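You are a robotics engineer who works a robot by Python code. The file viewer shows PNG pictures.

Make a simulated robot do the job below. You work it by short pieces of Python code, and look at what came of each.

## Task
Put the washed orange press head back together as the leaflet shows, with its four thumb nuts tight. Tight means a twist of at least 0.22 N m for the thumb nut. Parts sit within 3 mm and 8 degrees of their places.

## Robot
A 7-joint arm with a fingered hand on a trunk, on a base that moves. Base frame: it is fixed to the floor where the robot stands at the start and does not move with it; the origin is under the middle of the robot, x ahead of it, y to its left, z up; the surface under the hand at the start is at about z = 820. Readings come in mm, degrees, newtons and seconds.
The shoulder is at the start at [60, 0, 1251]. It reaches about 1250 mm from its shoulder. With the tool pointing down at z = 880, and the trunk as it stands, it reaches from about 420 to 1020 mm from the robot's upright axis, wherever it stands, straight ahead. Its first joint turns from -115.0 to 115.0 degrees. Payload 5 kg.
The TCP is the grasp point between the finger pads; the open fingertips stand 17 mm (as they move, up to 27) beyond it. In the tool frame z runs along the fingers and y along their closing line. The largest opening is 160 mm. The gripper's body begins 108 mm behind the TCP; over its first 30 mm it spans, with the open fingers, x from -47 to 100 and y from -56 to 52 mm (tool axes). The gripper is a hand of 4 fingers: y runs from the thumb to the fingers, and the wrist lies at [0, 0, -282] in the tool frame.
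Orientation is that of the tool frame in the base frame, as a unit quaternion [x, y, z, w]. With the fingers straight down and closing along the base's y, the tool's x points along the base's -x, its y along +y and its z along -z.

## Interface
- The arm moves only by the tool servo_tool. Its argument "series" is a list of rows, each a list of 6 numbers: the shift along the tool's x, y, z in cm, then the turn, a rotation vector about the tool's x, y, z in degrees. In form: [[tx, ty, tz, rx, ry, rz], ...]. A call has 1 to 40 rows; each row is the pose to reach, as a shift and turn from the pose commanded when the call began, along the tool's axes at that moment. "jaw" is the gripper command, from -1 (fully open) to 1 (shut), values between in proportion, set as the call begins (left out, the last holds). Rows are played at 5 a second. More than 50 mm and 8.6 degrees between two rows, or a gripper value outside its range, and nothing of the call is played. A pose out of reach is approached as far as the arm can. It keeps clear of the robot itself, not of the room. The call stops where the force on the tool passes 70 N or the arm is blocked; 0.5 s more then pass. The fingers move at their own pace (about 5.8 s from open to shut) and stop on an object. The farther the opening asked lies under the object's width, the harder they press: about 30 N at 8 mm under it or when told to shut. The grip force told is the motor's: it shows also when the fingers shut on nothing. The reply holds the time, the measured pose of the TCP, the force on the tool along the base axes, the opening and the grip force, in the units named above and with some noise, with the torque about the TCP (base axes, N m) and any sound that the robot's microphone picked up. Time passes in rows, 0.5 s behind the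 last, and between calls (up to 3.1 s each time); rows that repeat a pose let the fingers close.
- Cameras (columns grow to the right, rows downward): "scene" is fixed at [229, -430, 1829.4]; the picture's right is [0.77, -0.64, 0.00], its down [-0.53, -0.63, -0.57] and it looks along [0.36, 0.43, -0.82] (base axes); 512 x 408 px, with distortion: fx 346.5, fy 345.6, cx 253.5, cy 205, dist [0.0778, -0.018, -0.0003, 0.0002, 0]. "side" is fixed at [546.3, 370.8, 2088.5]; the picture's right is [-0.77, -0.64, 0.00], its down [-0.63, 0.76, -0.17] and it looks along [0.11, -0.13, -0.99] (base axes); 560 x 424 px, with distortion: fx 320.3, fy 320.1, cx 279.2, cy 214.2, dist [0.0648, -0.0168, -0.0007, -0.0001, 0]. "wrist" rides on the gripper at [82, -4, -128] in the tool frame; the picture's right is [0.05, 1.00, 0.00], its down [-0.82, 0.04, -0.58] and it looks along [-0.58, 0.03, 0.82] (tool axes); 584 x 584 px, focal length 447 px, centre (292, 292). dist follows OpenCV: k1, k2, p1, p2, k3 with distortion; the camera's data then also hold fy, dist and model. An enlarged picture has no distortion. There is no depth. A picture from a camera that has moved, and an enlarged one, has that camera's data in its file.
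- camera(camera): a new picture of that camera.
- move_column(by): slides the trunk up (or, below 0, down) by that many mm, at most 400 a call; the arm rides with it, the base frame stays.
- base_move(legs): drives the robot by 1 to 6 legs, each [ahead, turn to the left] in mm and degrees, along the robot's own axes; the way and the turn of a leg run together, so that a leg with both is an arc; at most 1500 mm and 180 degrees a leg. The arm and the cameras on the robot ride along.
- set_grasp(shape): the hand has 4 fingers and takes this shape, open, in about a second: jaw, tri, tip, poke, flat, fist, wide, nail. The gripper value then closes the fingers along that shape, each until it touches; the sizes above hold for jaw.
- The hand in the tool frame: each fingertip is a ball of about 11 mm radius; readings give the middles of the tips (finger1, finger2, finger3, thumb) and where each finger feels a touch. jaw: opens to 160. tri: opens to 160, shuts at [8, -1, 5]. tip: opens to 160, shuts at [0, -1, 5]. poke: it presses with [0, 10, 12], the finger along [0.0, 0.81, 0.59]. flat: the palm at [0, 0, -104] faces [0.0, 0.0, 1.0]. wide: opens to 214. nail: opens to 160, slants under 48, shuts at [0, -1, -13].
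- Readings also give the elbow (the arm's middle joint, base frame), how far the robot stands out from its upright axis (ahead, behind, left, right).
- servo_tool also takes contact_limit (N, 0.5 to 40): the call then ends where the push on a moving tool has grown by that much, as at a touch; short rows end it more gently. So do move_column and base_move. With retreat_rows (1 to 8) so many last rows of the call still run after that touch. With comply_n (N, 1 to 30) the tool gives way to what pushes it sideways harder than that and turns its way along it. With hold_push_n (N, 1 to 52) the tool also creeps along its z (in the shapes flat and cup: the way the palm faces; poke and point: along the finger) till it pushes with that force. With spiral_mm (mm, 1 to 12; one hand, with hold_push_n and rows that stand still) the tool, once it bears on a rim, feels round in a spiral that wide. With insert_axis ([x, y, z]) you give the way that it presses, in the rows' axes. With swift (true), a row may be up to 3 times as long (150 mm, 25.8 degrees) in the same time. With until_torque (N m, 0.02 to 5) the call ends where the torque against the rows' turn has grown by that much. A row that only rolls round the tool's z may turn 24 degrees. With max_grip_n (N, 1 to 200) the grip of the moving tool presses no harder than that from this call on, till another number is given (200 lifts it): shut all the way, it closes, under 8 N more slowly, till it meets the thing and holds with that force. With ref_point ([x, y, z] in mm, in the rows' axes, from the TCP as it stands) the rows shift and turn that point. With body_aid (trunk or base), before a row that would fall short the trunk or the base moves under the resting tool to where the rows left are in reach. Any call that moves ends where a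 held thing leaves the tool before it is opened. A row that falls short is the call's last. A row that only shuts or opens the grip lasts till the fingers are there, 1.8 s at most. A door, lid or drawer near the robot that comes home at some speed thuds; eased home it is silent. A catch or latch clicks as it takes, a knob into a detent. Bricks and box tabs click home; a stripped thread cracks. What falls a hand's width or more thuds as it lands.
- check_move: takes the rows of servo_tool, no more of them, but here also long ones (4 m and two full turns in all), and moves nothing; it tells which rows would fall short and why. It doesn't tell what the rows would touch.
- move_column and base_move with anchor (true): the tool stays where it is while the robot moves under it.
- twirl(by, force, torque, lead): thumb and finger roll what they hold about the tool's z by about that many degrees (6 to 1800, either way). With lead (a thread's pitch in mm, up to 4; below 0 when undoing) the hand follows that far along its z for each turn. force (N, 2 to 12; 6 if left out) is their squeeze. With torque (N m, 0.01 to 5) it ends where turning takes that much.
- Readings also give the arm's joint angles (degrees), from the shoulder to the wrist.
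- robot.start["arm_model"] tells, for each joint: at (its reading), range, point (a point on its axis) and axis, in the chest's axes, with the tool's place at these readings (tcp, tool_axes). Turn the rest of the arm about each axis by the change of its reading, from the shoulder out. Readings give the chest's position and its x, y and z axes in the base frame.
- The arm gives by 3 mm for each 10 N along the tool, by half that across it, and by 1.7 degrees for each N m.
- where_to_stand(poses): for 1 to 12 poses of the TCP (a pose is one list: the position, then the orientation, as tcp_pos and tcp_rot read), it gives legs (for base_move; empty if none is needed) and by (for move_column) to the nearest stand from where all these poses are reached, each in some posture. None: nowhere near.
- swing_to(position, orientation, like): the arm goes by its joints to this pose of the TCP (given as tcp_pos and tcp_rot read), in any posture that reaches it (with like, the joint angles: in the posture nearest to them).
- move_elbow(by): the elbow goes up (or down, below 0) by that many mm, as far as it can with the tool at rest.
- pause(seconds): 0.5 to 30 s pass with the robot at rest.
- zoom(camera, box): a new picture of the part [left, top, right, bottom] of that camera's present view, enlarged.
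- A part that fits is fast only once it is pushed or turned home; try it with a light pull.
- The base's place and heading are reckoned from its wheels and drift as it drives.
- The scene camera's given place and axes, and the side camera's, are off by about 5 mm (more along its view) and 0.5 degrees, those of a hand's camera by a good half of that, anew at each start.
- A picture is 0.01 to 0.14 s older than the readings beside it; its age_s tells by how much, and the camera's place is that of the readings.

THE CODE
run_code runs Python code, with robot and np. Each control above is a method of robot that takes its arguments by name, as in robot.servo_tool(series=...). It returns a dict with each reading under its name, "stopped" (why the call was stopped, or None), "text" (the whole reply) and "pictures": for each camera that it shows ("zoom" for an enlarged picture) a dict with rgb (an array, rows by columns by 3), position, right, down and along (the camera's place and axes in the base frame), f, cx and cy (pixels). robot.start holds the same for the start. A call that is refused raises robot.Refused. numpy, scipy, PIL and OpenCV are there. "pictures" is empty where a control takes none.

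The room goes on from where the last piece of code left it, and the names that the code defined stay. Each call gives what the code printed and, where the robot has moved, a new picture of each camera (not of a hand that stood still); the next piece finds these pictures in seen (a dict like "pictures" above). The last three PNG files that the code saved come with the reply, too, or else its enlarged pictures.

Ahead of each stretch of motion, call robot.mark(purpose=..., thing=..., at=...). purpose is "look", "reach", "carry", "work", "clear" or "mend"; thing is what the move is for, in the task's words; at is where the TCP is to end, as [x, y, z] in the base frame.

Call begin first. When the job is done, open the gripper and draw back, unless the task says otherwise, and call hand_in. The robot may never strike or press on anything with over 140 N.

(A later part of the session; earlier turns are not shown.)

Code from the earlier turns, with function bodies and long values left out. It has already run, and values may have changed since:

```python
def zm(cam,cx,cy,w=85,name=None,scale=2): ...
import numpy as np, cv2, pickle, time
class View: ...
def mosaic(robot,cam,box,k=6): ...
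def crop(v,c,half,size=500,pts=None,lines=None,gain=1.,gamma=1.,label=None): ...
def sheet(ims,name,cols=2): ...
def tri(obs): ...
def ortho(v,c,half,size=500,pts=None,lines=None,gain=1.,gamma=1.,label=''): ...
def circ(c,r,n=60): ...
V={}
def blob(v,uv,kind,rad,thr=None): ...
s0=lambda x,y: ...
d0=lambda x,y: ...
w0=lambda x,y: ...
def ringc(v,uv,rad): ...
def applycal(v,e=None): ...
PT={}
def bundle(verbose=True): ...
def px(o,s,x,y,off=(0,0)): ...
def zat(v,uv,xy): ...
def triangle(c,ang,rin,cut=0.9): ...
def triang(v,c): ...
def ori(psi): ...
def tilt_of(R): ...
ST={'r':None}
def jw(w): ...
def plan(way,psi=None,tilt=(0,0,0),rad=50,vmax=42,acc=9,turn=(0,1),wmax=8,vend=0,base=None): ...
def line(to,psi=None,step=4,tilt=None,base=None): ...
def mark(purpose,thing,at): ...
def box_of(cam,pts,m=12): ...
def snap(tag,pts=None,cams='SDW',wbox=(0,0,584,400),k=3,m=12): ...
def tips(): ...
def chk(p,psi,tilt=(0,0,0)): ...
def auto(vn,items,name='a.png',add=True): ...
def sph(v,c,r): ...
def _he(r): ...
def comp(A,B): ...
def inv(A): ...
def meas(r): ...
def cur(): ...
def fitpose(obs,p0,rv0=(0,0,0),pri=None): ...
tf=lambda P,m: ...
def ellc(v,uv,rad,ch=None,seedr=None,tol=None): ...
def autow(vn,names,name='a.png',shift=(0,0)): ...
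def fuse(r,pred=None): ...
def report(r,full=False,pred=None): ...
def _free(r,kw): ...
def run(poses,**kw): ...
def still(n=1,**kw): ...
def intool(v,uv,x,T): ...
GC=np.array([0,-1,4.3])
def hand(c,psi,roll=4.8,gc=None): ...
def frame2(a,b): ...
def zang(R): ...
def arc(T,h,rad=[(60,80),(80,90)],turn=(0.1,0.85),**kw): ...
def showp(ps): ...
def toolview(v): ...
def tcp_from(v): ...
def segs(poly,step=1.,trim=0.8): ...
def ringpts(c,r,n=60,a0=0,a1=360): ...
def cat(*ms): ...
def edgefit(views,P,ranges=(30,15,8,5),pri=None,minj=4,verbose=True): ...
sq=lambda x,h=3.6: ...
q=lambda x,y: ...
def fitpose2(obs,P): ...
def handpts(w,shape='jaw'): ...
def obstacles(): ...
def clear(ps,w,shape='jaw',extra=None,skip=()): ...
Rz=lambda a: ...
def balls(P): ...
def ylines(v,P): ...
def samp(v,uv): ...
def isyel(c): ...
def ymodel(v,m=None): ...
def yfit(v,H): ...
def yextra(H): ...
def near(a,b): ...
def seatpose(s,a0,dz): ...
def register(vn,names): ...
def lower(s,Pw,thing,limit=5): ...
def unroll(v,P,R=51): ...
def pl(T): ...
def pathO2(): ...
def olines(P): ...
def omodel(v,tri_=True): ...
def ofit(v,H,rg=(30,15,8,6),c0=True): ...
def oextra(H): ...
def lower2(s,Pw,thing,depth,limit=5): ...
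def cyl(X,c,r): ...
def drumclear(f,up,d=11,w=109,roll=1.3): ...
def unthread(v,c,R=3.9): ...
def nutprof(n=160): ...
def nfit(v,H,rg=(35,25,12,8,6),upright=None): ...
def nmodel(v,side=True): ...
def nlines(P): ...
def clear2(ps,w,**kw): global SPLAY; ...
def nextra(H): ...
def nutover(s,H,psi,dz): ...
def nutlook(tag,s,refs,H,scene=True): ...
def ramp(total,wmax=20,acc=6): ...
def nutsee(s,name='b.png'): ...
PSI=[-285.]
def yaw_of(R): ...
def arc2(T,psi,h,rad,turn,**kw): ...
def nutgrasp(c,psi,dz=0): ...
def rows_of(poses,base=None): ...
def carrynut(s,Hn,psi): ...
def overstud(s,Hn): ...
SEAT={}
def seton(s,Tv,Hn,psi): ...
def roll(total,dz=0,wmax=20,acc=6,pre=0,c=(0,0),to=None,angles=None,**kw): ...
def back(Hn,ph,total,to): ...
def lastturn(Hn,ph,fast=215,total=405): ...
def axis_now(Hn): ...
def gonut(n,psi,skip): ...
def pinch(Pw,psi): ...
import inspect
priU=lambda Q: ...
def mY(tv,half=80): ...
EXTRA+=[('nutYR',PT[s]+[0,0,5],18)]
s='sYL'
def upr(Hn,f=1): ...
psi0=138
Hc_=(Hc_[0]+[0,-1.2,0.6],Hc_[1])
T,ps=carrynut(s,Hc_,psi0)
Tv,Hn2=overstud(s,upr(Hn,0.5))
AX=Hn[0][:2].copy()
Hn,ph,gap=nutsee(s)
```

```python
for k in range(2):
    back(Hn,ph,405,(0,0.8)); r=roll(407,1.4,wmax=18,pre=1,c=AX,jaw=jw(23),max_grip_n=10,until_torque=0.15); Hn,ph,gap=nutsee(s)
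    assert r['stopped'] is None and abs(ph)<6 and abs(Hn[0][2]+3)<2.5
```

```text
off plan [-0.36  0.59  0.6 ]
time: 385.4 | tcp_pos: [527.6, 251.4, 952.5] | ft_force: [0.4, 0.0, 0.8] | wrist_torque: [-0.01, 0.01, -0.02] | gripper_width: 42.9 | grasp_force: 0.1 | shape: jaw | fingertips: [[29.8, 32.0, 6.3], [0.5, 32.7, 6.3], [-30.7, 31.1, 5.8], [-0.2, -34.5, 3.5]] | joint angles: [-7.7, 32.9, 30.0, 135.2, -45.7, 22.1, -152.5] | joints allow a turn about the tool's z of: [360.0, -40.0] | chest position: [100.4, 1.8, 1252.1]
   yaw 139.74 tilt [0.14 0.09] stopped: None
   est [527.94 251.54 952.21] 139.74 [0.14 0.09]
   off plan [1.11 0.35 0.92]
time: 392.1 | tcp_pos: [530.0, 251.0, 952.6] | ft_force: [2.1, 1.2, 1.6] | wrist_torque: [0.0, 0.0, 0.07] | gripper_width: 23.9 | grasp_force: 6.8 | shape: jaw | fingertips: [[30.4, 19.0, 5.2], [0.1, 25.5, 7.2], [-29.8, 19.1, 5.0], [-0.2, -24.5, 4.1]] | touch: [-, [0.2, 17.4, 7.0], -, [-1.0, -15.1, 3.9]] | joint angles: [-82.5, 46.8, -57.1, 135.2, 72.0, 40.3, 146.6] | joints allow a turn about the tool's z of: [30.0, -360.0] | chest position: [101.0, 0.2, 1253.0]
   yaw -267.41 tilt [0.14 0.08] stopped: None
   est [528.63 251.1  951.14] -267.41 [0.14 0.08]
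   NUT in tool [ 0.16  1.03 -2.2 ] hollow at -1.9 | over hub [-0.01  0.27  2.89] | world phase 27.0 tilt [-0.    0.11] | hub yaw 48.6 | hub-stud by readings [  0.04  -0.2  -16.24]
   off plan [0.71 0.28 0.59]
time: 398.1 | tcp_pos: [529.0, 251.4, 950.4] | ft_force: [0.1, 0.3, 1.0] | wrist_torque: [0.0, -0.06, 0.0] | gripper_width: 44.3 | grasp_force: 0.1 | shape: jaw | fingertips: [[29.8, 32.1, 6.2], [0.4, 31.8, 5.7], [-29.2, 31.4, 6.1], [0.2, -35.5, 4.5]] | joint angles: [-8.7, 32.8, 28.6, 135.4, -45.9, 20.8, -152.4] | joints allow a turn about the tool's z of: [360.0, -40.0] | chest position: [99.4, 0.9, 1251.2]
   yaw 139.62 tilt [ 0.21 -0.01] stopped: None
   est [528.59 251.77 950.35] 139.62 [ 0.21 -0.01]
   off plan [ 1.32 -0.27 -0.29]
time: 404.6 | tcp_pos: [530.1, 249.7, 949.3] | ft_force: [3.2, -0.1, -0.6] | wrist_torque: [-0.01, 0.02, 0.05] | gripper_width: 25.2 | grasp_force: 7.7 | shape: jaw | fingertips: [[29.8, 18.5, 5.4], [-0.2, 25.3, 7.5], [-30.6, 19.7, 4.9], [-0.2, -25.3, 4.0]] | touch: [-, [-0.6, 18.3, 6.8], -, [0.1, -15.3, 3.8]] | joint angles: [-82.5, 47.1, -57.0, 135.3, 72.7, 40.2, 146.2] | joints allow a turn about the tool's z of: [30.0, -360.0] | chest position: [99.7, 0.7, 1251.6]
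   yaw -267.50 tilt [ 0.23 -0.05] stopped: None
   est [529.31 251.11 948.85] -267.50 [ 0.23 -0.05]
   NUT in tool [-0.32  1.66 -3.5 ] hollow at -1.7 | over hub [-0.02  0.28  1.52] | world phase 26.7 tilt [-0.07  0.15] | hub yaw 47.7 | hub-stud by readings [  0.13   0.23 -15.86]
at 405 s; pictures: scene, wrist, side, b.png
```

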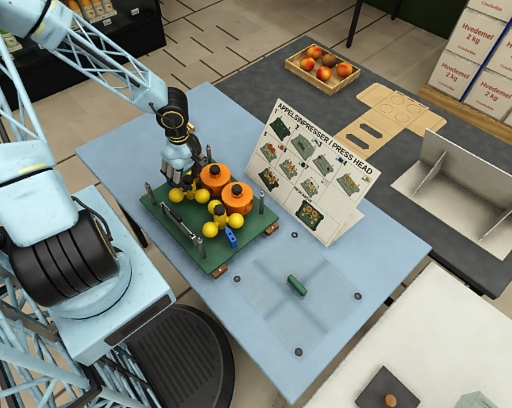

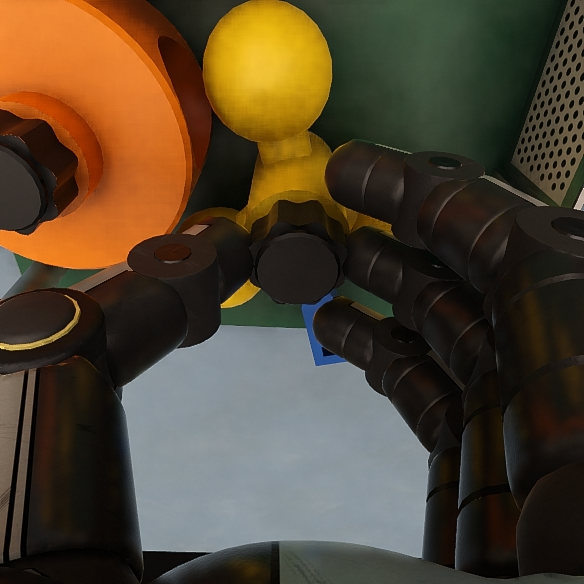

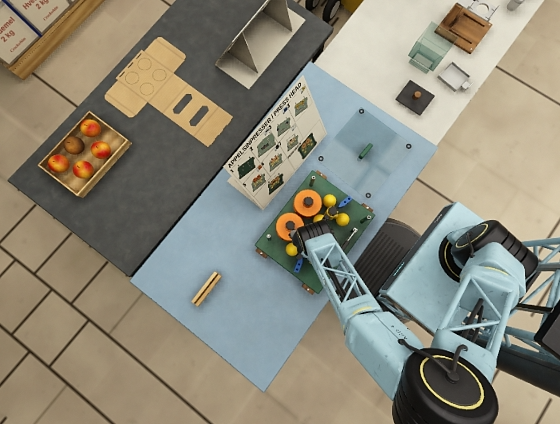

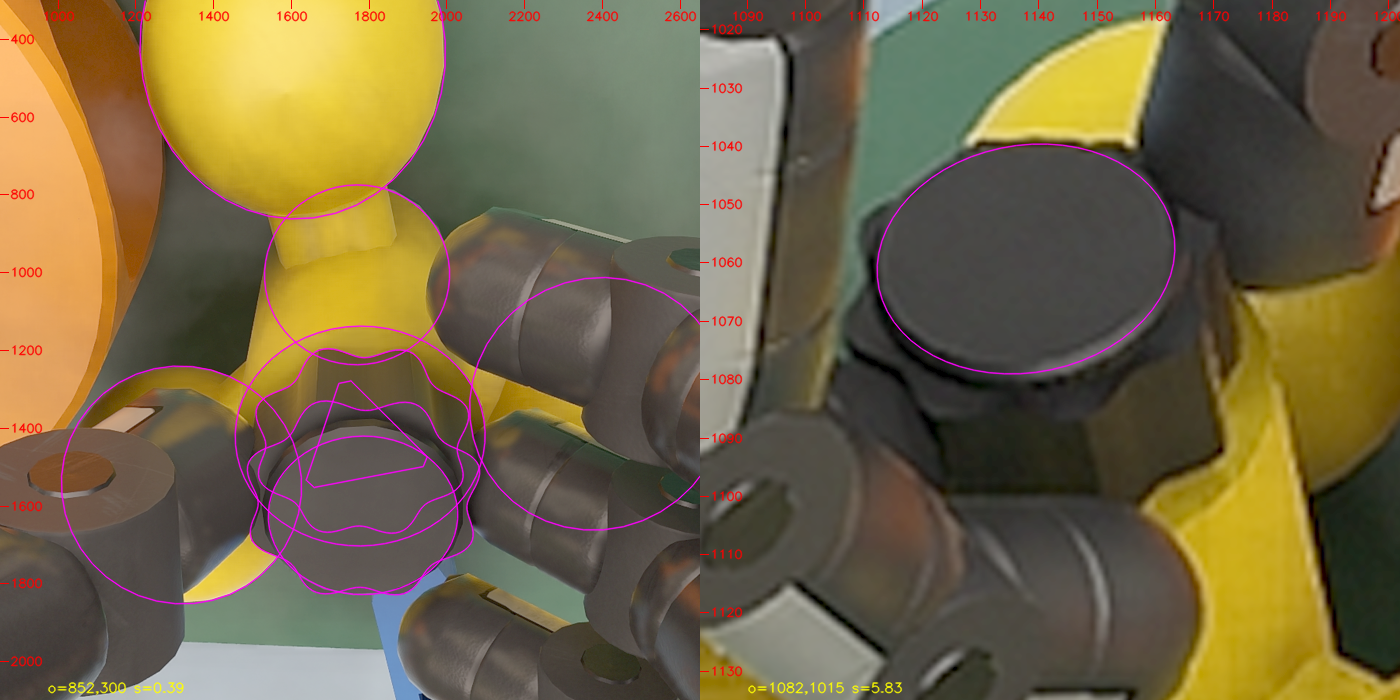

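```python
r=lastturn(Hn,ph); Hn,ph,gap=nutsee(s)
```

```text
off plan [-0.35  0.89 -0.75]
time: 410.8 | tcp_pos: [529.5, 252.7, 949.5] | ft_force: [0.6, 0.6, 0.3] | wrist_torque: [0.02, -0.02, 0.01] | gripper_width: 42.9 | grasp_force: 0.0 | shape: jaw | fingertips: [[30.5, 31.7, 5.9], [0.0, 32.4, 6.0], [-30.3, 31.7, 5.9], [0.0, -34.4, 4.0]] | joint angles: [-9.9, 32.9, 27.5, 135.1, -44.6, 20.7, -153.0] | joints allow a turn about the tool's z of: [360.0, -40.0] | chest position: [99.8, 0.5, 1251.7]
   yaw 139.17 tilt [ 0.22 -0.02] stopped: None
   est [529.57 252.73 948.91] 139.17 [ 0.22 -0.02]
time: 412.4 | tcp_pos: [532.1, 254.4, 947.7] | ft_force: [6.0, 4.1, -0.1] | mean force: [1.64, 1.7, 0.4] | wrist_torque: [-0.14, 0.09, 0.0] | gripper_width: 19.3 | grasp_force: 25.0 | shape: jaw | fingertips: [[30.0, 7.9, 2.3], [-0.2, 28.3, 7.2], [-30.7, 8.6, 1.8], [-0.2, -20.7, 3.7]] | touch: [-, [-0.2, 21.7, 7.3], -, [-0.4, -12.8, 3.6]] | joint angles: [-9.9, 33.0, 27.6, 134.8, -44.4, 20.9, -153.0] | joints allow a turn about the tool's z of: [360.0, -40.0] | chest position: [100.2, 0.7, 1252.6]
   yaw 139.07 tilt [0.12 0.19] stopped: None
   est [531.58 254.42 947.82] 139.07 [0.12 0.19]
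time: 418.5 | tcp_pos: [523.3, 251.4, 947.5] | ft_force: [-3.2, 1.0, 1.2] | wrist_torque: [-0.05, -0.17, 0.03] | gripper_width: 18.4 | grasp_force: 24.9 | shape: jaw | fingertips: [[30.0, 7.6, 1.6], [-0.1, 29.1, 6.8], [-30.7, 8.6, 1.8], [-0.2, -20.7, 3.7]] | touch: [-, [0.6, 22.2, 9.3], -, [-0.1, -11.6, 4.0]] | joint angles: [-58.4, 32.5, -26.7, 136.0, 45.7, 19.6, 9.0] | joints allow a turn about the tool's z of: [190.0, -290.0] | chest position: [99.8, 2.7, 1253.2] | stopped in row 22: the torque grew by the amount asked; the commanded pose is now the measured one
   yaw -107.47 tilt [ 0.08 -0.39] stopped: stopped in row 22: the torque grew by the amount asked; the commanded pose is now the measured one
   est [523.26 252.1  947.69] -107.47 [ 0.08 -0.39]
   NUT in tool [ 0.43  4.95 -3.62] hollow at -0.9 | over hub [-0.74  0.32  0.81] | world phase 5.9 tilt [0.01 0.01] | hub yaw 46.4 | hub-stud by readings [  1.06   0.5  -16.16]
at 418 s; pictures: scene, wrist, side, b.png
```

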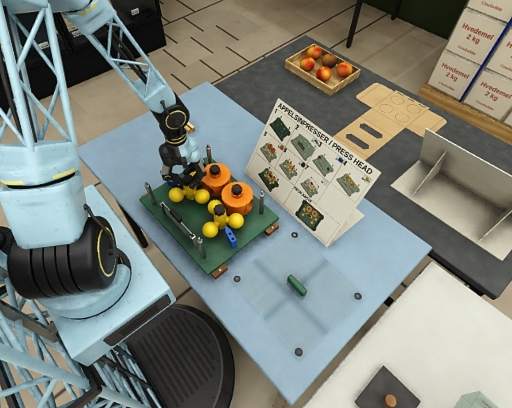

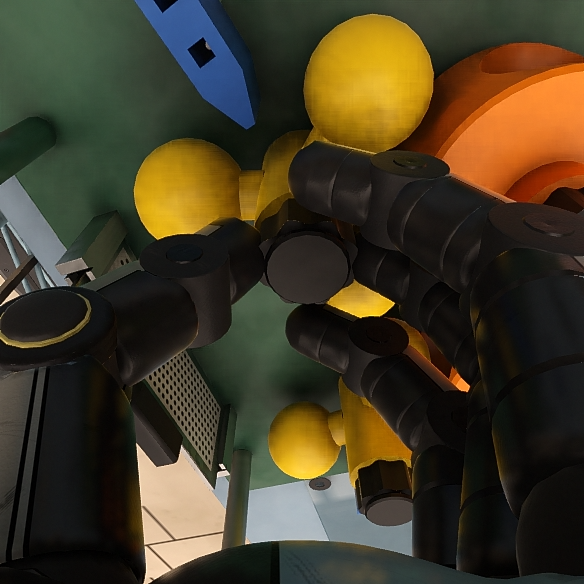

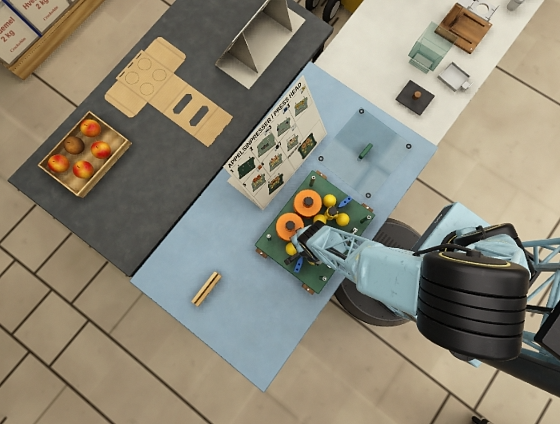

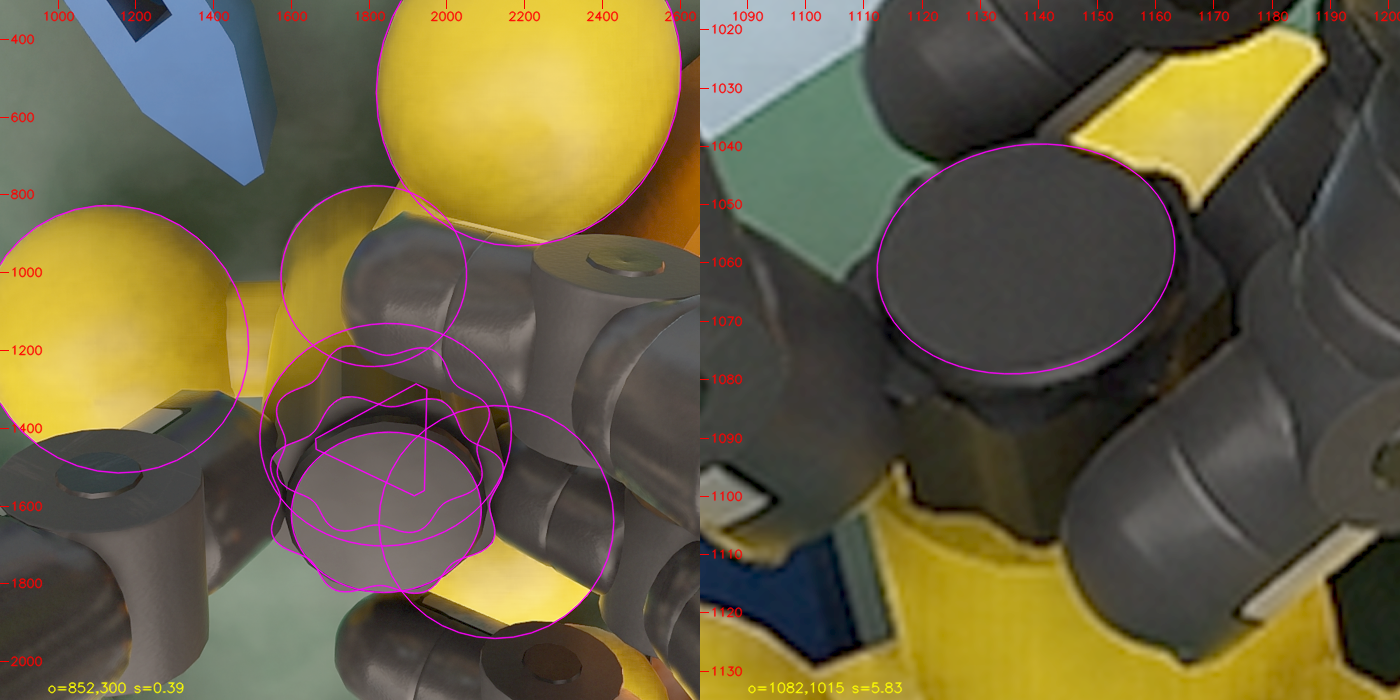

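```python
AX[:]=axis_now(Hn); print(AX); r=roll(33,0,wmax=2.5,acc=3,c=AX,until_torque=0.44); Hn,ph,gap=nutsee(s)
```

```text
[0.43 4.45]
time: 424.1 | tcp_pos: [524.3, 254.0, 947.8] | ft_force: [-2.5, 0.6, 1.0] | wrist_torque: [-0.07, -0.08, 0.35] | gripper_width: 17.6 | grasp_force: 21.7 | shape: jaw | fingertips: [[30.9, 8.8, 3.1], [-0.1, 29.1, 6.8], [-30.7, 8.6, 1.8], [-0.2, -20.7, 3.7]] | touch: [-, [-1.5, 22.6, 7.8], -, [1.2, -11.6, 4.5]] | joint angles: [-64.0, 34.3, -33.1, 135.7, 53.0, 22.7, 33.0] | joints allow a turn about the tool's z of: [160.0, -320.0] | chest position: [99.8, 2.6, 1253.2] | stopped in row 14: the torque grew by the amount asked; the commanded pose is now the measured one
   yaw -137.78 tilt [ 0.21 -0.27] stopped: stopped in row 14: the torque grew by the amount asked; the commanded pose is now the measured one
   est [524.03 253.75 947.92] -137.78 [ 0.21 -0.27]
   NUT in tool [ 0.66  5.01 -3.58] hollow at -5.6 | over hub [-1.13  0.41 -0.74] | world phase 25.3 tilt [ 0.01 -0.08] | hub yaw 50.7 | hub-stud by readings [  1.12   0.26 -14.44]
at 424 s; pictures: scene, wrist, side, b.png
```

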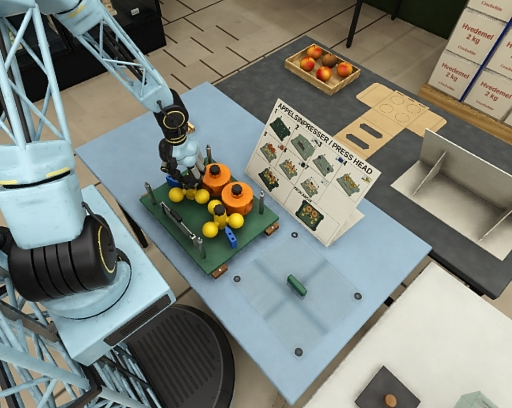

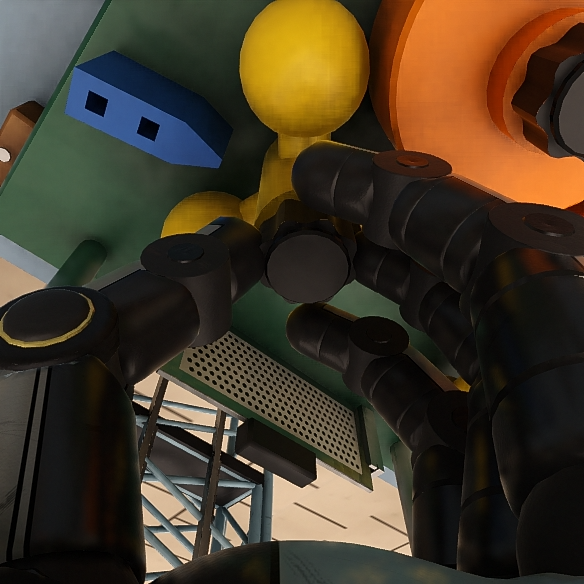

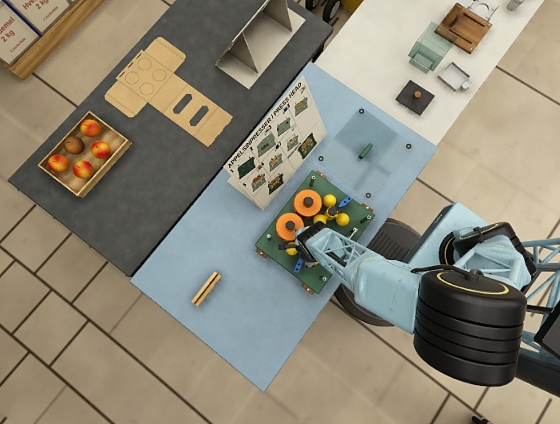

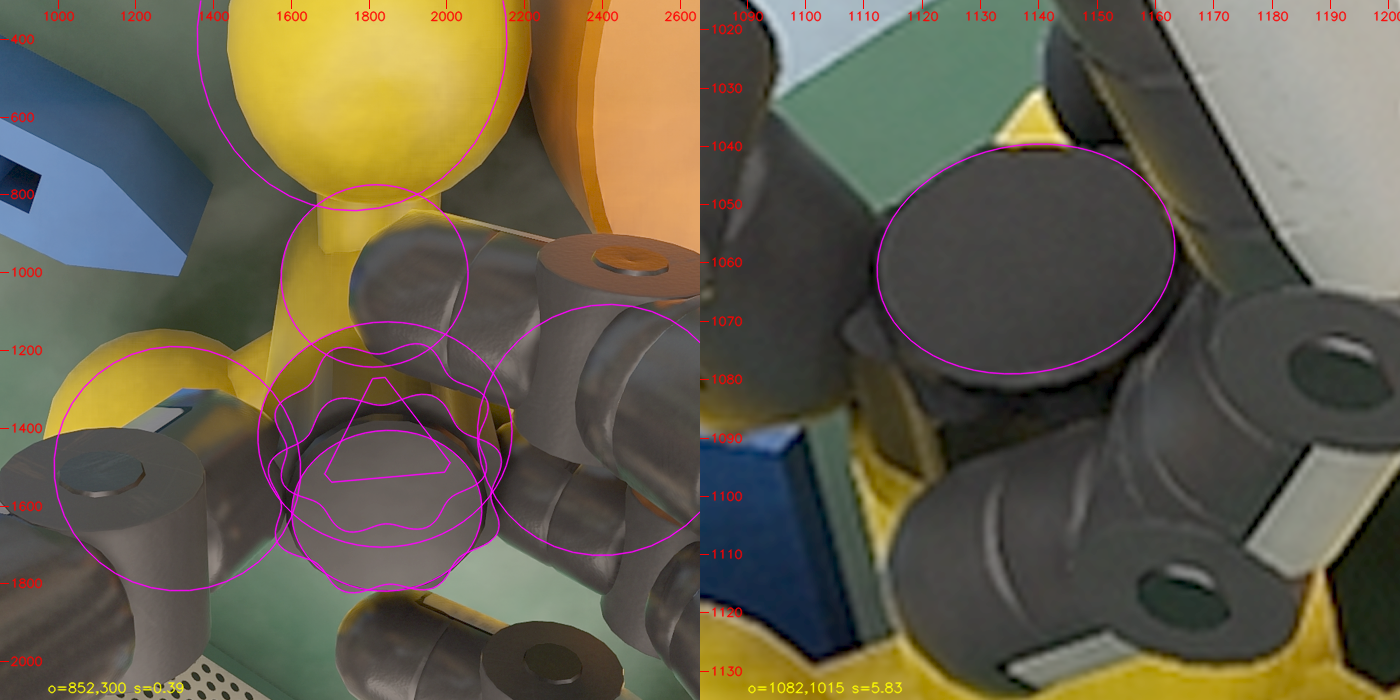

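```python
mark('clear','thumb nut',cur()[0]); ST['var']=5; r=still(1,jaw=jw(48))
SEAT['sYL']=(SEAT['sYL'][0],Rz(44.5)); nutsee(s,'a.png')
EXTRA+=[('nutYL',PT[s]+[0,0,5],18)]
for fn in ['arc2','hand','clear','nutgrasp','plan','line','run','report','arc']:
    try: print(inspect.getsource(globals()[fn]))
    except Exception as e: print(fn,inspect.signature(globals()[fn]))
print({k:np.round(v,1) for k,v in PT.items() if k[0] in 'pr' or k.startswith('cv')})
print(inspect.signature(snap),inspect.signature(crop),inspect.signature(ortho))
```

```text
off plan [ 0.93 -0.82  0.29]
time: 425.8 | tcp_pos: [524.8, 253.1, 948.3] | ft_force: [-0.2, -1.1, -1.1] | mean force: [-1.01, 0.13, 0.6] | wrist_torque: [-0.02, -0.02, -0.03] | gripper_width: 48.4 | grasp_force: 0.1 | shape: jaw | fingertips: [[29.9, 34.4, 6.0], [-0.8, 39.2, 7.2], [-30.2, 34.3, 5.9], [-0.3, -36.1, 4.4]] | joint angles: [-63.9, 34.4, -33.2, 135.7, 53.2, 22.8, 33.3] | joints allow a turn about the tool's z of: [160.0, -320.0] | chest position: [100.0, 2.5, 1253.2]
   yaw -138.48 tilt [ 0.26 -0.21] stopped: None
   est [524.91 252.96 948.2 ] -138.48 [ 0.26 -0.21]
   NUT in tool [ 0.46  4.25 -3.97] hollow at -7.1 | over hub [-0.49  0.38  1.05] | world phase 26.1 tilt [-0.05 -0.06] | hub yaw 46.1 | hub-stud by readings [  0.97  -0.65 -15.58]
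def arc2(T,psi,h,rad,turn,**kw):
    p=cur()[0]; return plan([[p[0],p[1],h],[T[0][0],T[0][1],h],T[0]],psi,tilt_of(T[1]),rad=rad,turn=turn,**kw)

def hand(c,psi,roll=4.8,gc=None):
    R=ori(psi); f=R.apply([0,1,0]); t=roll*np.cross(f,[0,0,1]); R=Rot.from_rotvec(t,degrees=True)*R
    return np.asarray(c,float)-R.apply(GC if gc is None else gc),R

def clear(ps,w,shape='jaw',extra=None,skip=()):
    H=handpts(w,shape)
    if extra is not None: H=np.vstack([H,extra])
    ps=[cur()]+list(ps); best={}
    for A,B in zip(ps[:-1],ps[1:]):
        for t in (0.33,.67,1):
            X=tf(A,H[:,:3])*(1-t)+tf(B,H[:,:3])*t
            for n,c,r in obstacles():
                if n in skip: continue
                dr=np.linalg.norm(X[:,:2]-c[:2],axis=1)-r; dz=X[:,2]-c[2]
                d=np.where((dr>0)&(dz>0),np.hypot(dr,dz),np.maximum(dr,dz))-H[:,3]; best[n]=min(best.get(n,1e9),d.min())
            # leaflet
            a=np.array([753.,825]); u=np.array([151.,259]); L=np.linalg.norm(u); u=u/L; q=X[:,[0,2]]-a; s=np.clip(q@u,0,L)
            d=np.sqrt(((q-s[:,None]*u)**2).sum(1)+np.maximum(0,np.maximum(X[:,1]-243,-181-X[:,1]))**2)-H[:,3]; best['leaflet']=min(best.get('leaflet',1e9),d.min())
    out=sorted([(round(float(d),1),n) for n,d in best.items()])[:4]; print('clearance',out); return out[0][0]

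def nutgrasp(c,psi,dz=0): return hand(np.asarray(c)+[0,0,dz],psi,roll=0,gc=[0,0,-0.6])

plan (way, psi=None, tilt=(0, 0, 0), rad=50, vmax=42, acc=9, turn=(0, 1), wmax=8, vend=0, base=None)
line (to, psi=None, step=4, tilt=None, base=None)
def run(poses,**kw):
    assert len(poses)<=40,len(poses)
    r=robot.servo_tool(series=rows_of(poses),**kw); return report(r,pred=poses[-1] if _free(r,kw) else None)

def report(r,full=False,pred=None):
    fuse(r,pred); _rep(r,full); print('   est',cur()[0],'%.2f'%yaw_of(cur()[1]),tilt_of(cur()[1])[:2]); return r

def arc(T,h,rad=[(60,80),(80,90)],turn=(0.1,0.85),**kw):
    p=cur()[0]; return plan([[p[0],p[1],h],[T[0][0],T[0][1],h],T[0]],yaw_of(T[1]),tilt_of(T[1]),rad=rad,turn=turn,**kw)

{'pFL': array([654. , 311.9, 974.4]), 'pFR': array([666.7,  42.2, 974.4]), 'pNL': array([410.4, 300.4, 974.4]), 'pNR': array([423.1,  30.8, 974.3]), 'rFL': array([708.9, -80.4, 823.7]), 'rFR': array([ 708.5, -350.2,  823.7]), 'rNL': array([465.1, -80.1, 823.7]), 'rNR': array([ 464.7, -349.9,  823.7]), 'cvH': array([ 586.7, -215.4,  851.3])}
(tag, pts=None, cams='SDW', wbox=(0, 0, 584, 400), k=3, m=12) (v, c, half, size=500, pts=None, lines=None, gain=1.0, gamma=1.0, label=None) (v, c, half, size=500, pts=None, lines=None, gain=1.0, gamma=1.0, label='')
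at 426 s; pictures: scene, wrist, side, a.png
```

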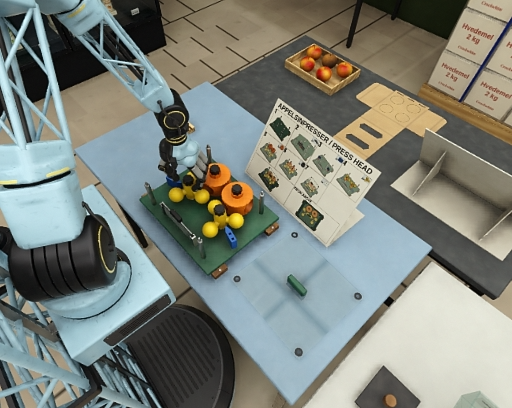

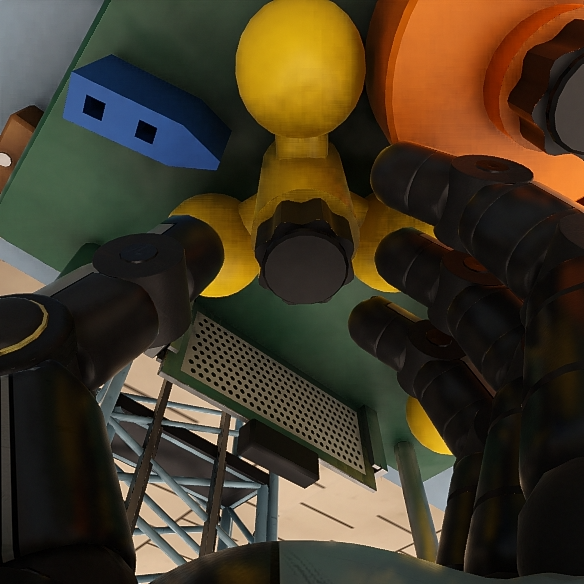

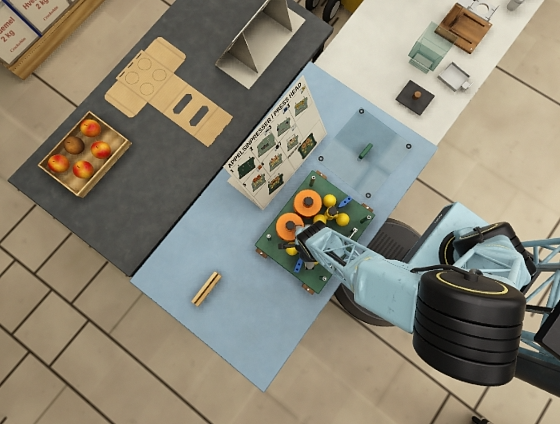

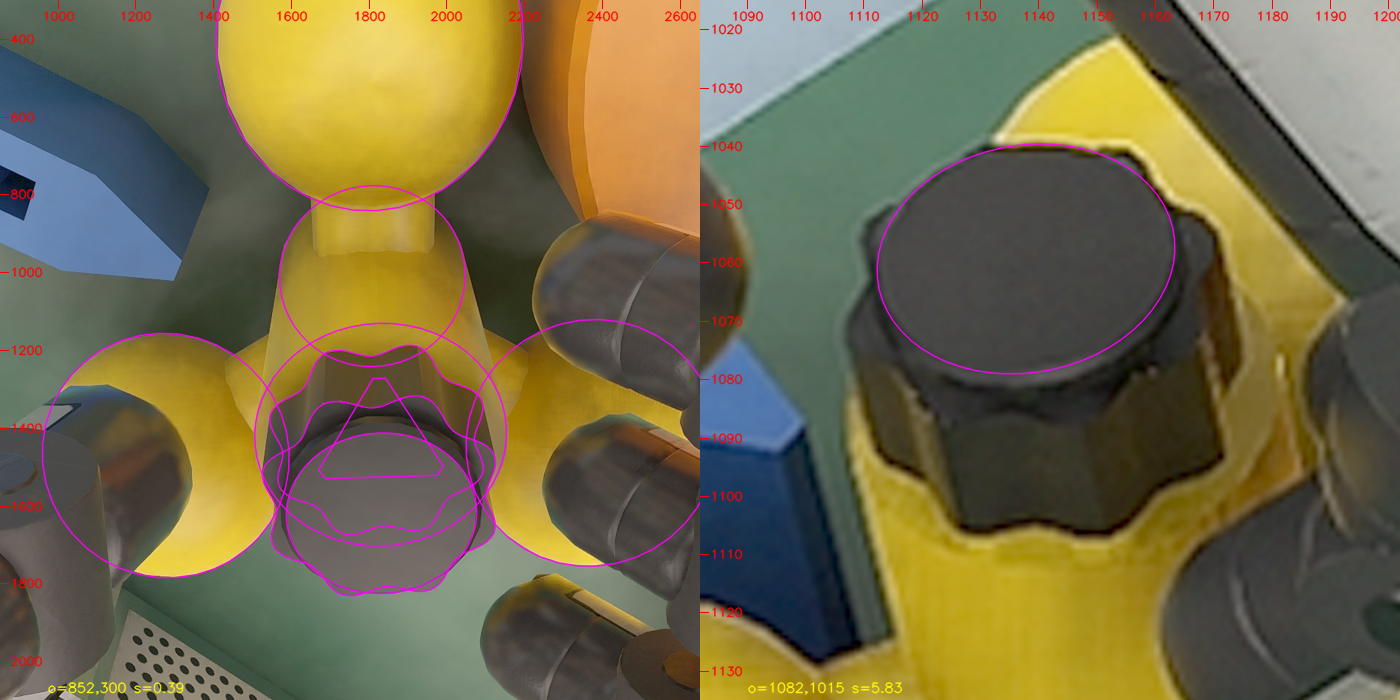

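```python
from PIL import Image
def z(cam,box):
    r=robot.zoom(camera=cam,box=box); return r['pictures']['zoom']['rgb']
a=z('scene',[240,95,380,250]); b=z('scene',[222,220,372,368]); c=z('side',[305,98,420,210])
print(a.shape,b.shape,c.shape)
Image.fromarray(a).resize((a.shape[1]*2,a.shape[0]*2),Image.LANCZOS).save('a.png')
Image.fromarray(b).resize((b.shape[1]*2,b.shape[0]*2),Image.LANCZOS).save('b.png')
Image.fromarray(c).resize((c.shape[1]*2,c.shape[0]*2),Image.LANCZOS).save('c.png')
print(GC)
```

```text
(410, 512, 3) (410, 512, 3) (420, 560, 3)
[ 0.  -1.   4.3]
at 426 s; pictures: a.png, b.png, c.png
```

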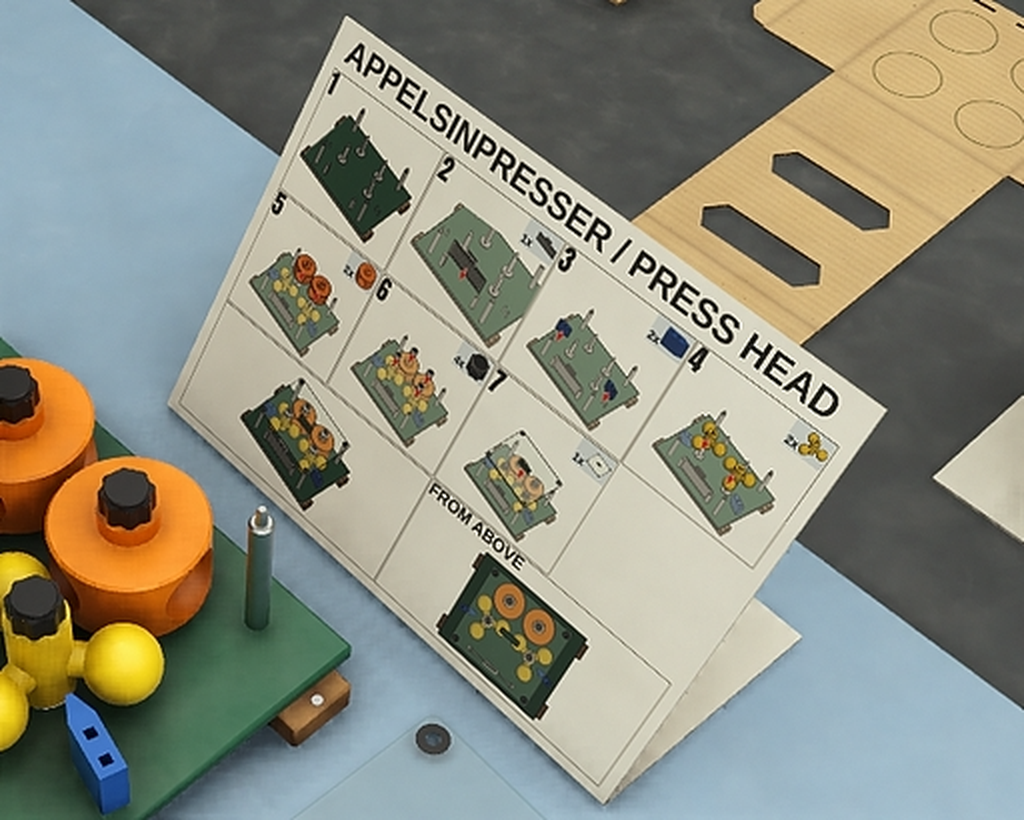

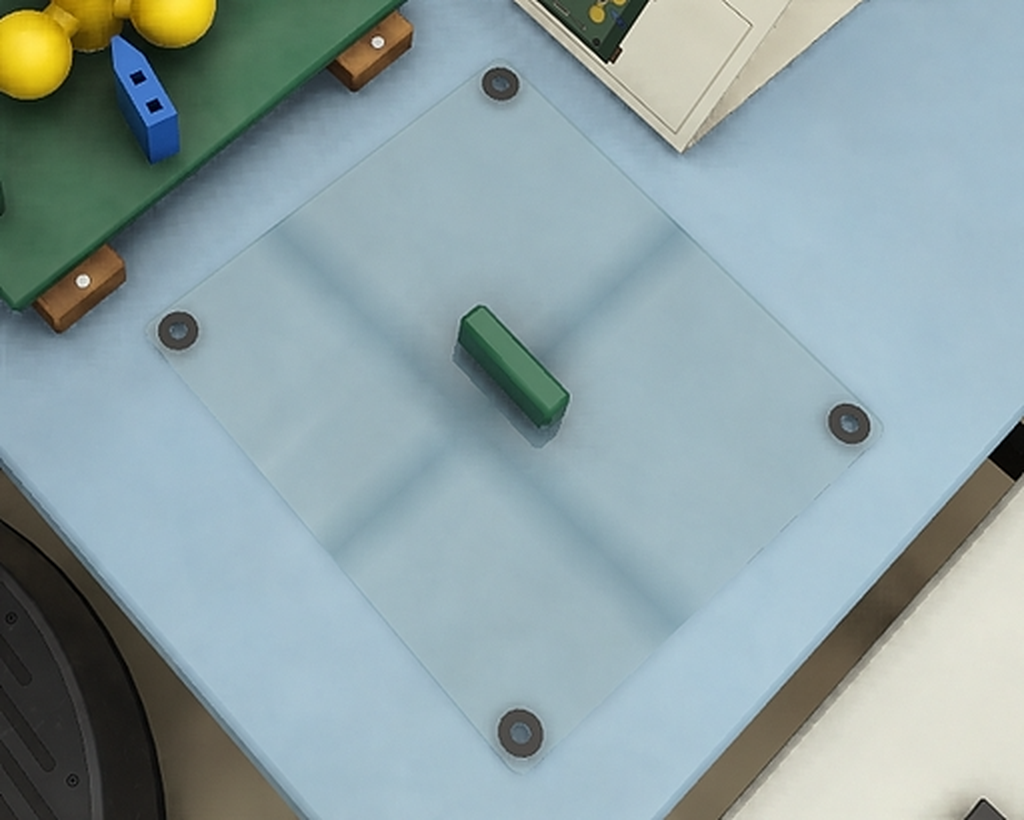

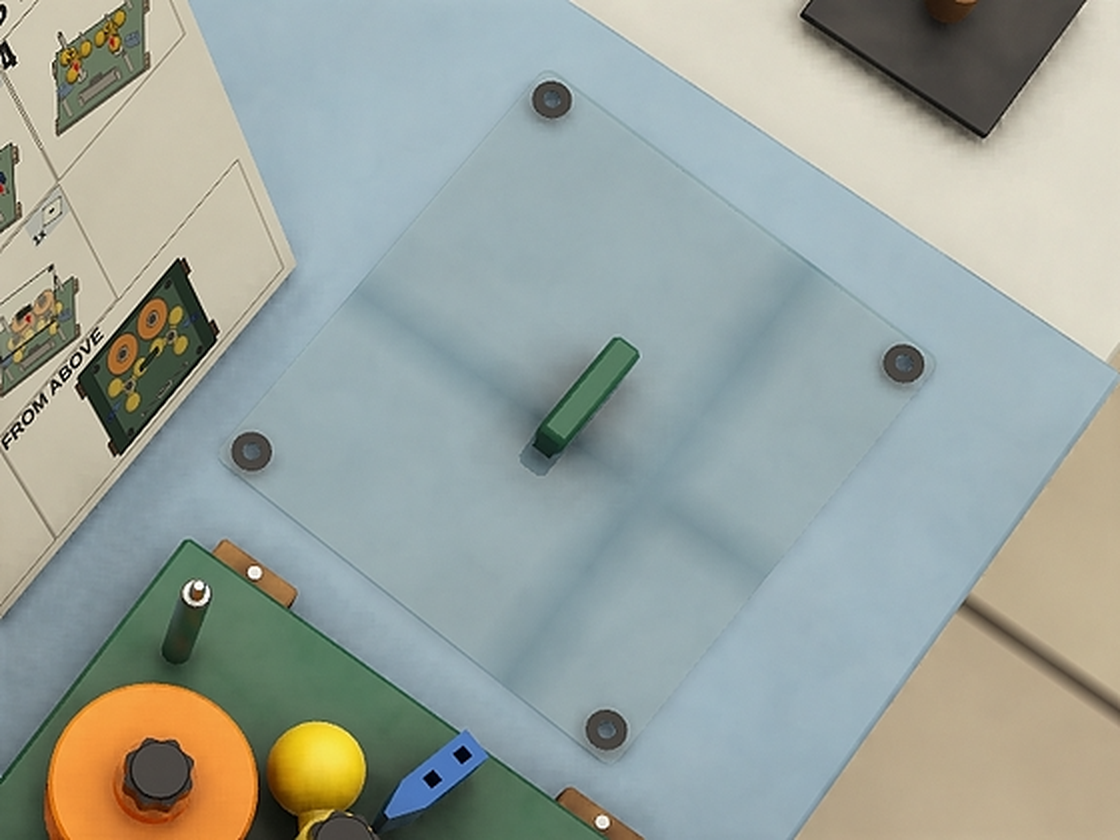

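```python
RN=['rFL','rNL','rFR','rNR']; PN=['pFL','pNL','pFR','pNR']
Sv,Dv=snap(901,[PT[n] for n in RN]+[PT['cvH']-[0,0,10]],'SD',k=4,m=16); del V['S901'],V['D901']
C0=np.mean([PT[n] for n in RN],0); e=PT['rFL']+PT['rFR']-PT['rNL']-PT['rNR']; cy=np.degrees(np.arctan2(e[1],e[0])); COV=(C0,Rz(cy)); print(C0,cy)
RL=np.array([tf(inv(COV),PT[n]) for n in RN]); print(RL)
def rc(a,b,z): return np.array([[a,b,z],[-a,b,z],[-a,-b,z],[a,-b,z],[a,b,z]],float)
def hl(P,a=9,b=32,h=28,c=2.5):
    oc=lambda z:np.array([[a,b-c,z],[a-c,b,z],[-a+c,b,z],[-a,b-c,z],[-a,-b+c,z],[-a+c,-b,z],[a-c,-b,z],[a,-b+c,z],[a,b-c,z]],float)
    return [tf(P,rc(a-c,b-c,h)),tf(P,oc(h-c)),tf(P,oc(c))]
ims=[crop(v,PT['cvH']-[0,0,12],85,700,lines=L,gamma=.6) for L in (None,hl(COV)) for v in (Sv,Dv)]
sheet(ims,'a.png',2)
sheet([crop(v,PT[n],35,350,lines=[circ(PT[n],10),circ(PT[n],4.2)]) for v in (Sv,Dv) for n in RN],'b.png',4)
```

```text
[ 586.78 -215.12  823.73] -0.07008890752907165
[[ 121.96  134.9    -0.  ]
 [-121.88  134.89    0.01]
 [ 121.86 -134.9    -0.01]
 [-121.95 -134.89    0.  ]]
at 426 s; pictures: a.png, b.png
```

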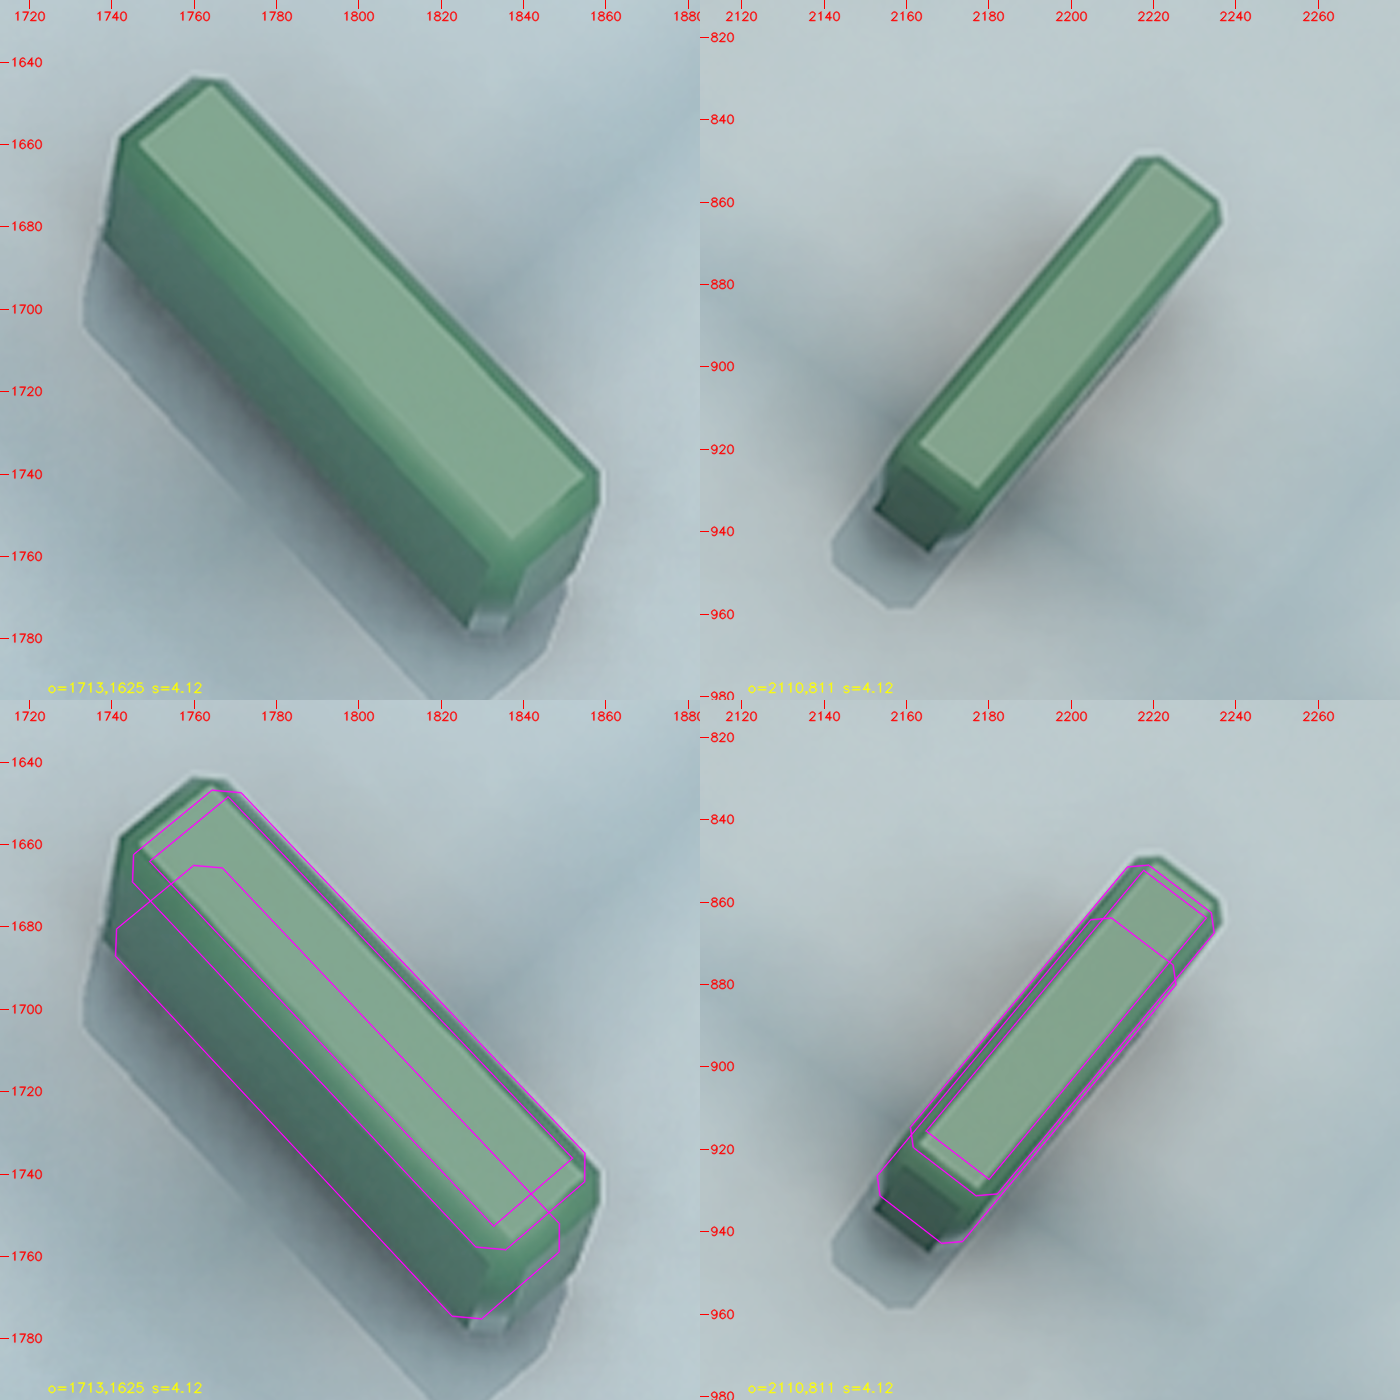

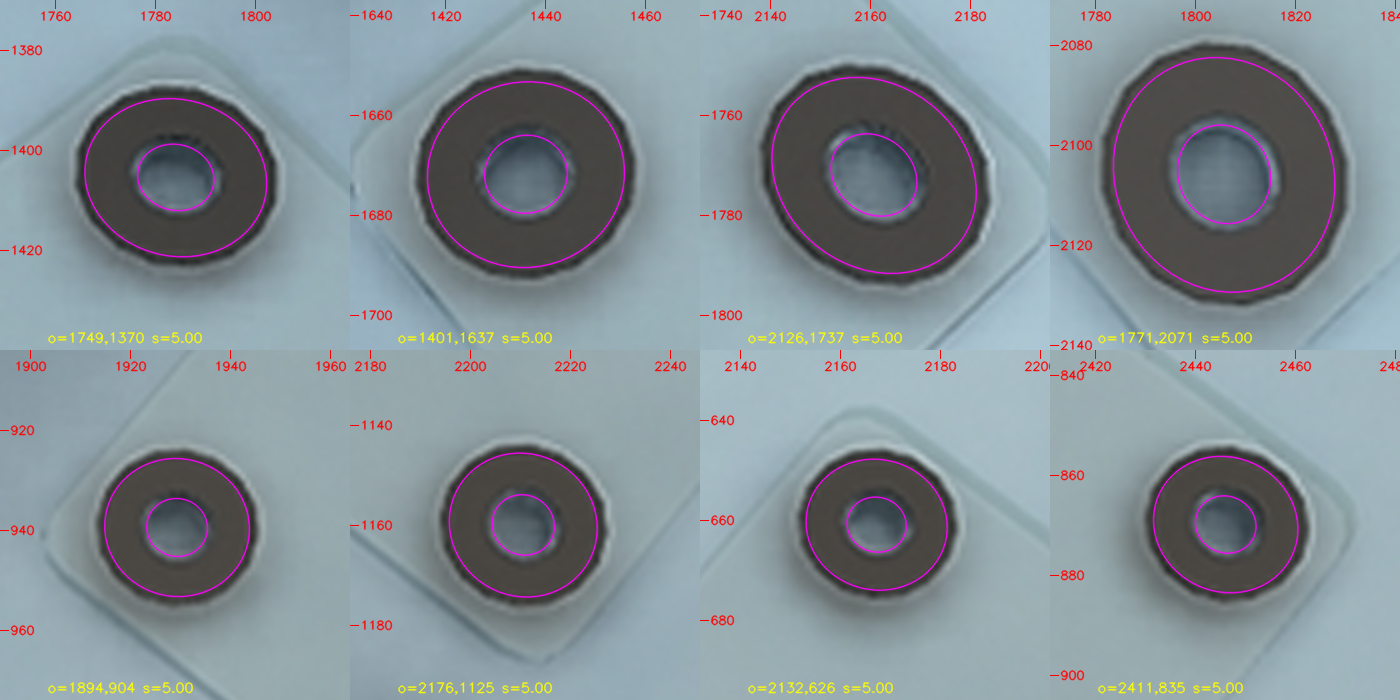

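```python
RL=np.array([[121.9,134.9,0],[-121.9,134.9,0],[121.9,-134.9,0],[-121.9,-134.9,0]])
HH=27.7
def hlines(P): return hl(P,9,35,HH,3)
psi=-90+cy
Tg=hand(tf(COV,[0,0,18.3]),psi); T=(Tg[0]+[0,0,4],Tg[1]); print(Tg[0])
ps=arc2(T,psi,1018,[(35,60),(100,80)],(0.15,0.85),acc=8,wmax=8); print(len(ps))
c=clear(ps,48,skip=('nutYL','sYL','sYLhub')); assert c>5
t=robot.check_move(series=rows_of(ps))['text']; assert t.startswith('every'),t
PC=np.mean([PT[n] for n in PN],0); e=PT['pFL']+PT['pFR']-PT['pNL']-PT['pNR']; py=np.degrees(np.arctan2(e[1],e[0])); print(PC,py,[tf(inv((PC,Rz(py))),PT[n]) for n in PN])
t=robot.check_move(series=rows_of(ps+[hand(tf(COV,[0,0,190]),psi),hand(PC+[0,0,50],psi+2.8),hand(PC+[0,0,8],psi+2.8)]))['text']; assert t.startswith('every'),t
mark('reach','clear cover',Tg[0]); PSI[0]=psi; r=run(ps)
Wv,=snap(902,None,'W',wbox=(150,40,430,400),k=3); tv=toolview(Wv); del V['W902']
Hc=comp(inv(cur()),COV)
sheet([crop(tv,(1752,1330),900,900,lines=hlines(Hc),gamma=.6)],'a.png',1)
```

```text
[ 587.42 -215.12  846.4 ]
21
clearance [(12.6, 'nutOL'), (15.0, 'drumL'), (22.0, 'sOL'), (22.4, 'drumLhub')]
[538.58 171.33 974.36] 2.6922370491059757 [array([121.92, 134.96,  -0.01]), array([-121.95,  134.98,    0.02]), array([ 121.96, -134.96,    0.01]), array([-121.94, -134.98,   -0.03])]
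   off plan [-0.09  0.92 -0.87]
time: 430.5 | tcp_pos: [588.0, -214.3, 849.8] | ft_force: [-0.4, 0.7, 0.0] | wrist_torque: [0.01, 0.01, 0.02] | gripper_width: 47.5 | grasp_force: 0.1 | shape: jaw | fingertips: [[29.9, 34.4, 6.0], [0.1, 34.1, 7.1], [-30.2, 34.3, 5.9], [-0.3, -36.1, 4.4]] | joint angles: [29.4, 43.4, 1.5, 131.5, 51.8, 1.6, -79.9] | joints allow a turn about the tool's z of: [280.0, -230.0] | chest position: [100.2, -0.1, 1252.3]
   yaw -90.10 tilt [ 0.08 -4.68] stopped: None
   est [ 587.34 -214.29  849.61] -90.10 [ 0.08 -4.68]
at 430 s; pictures: scene, wrist, side, a.png
```

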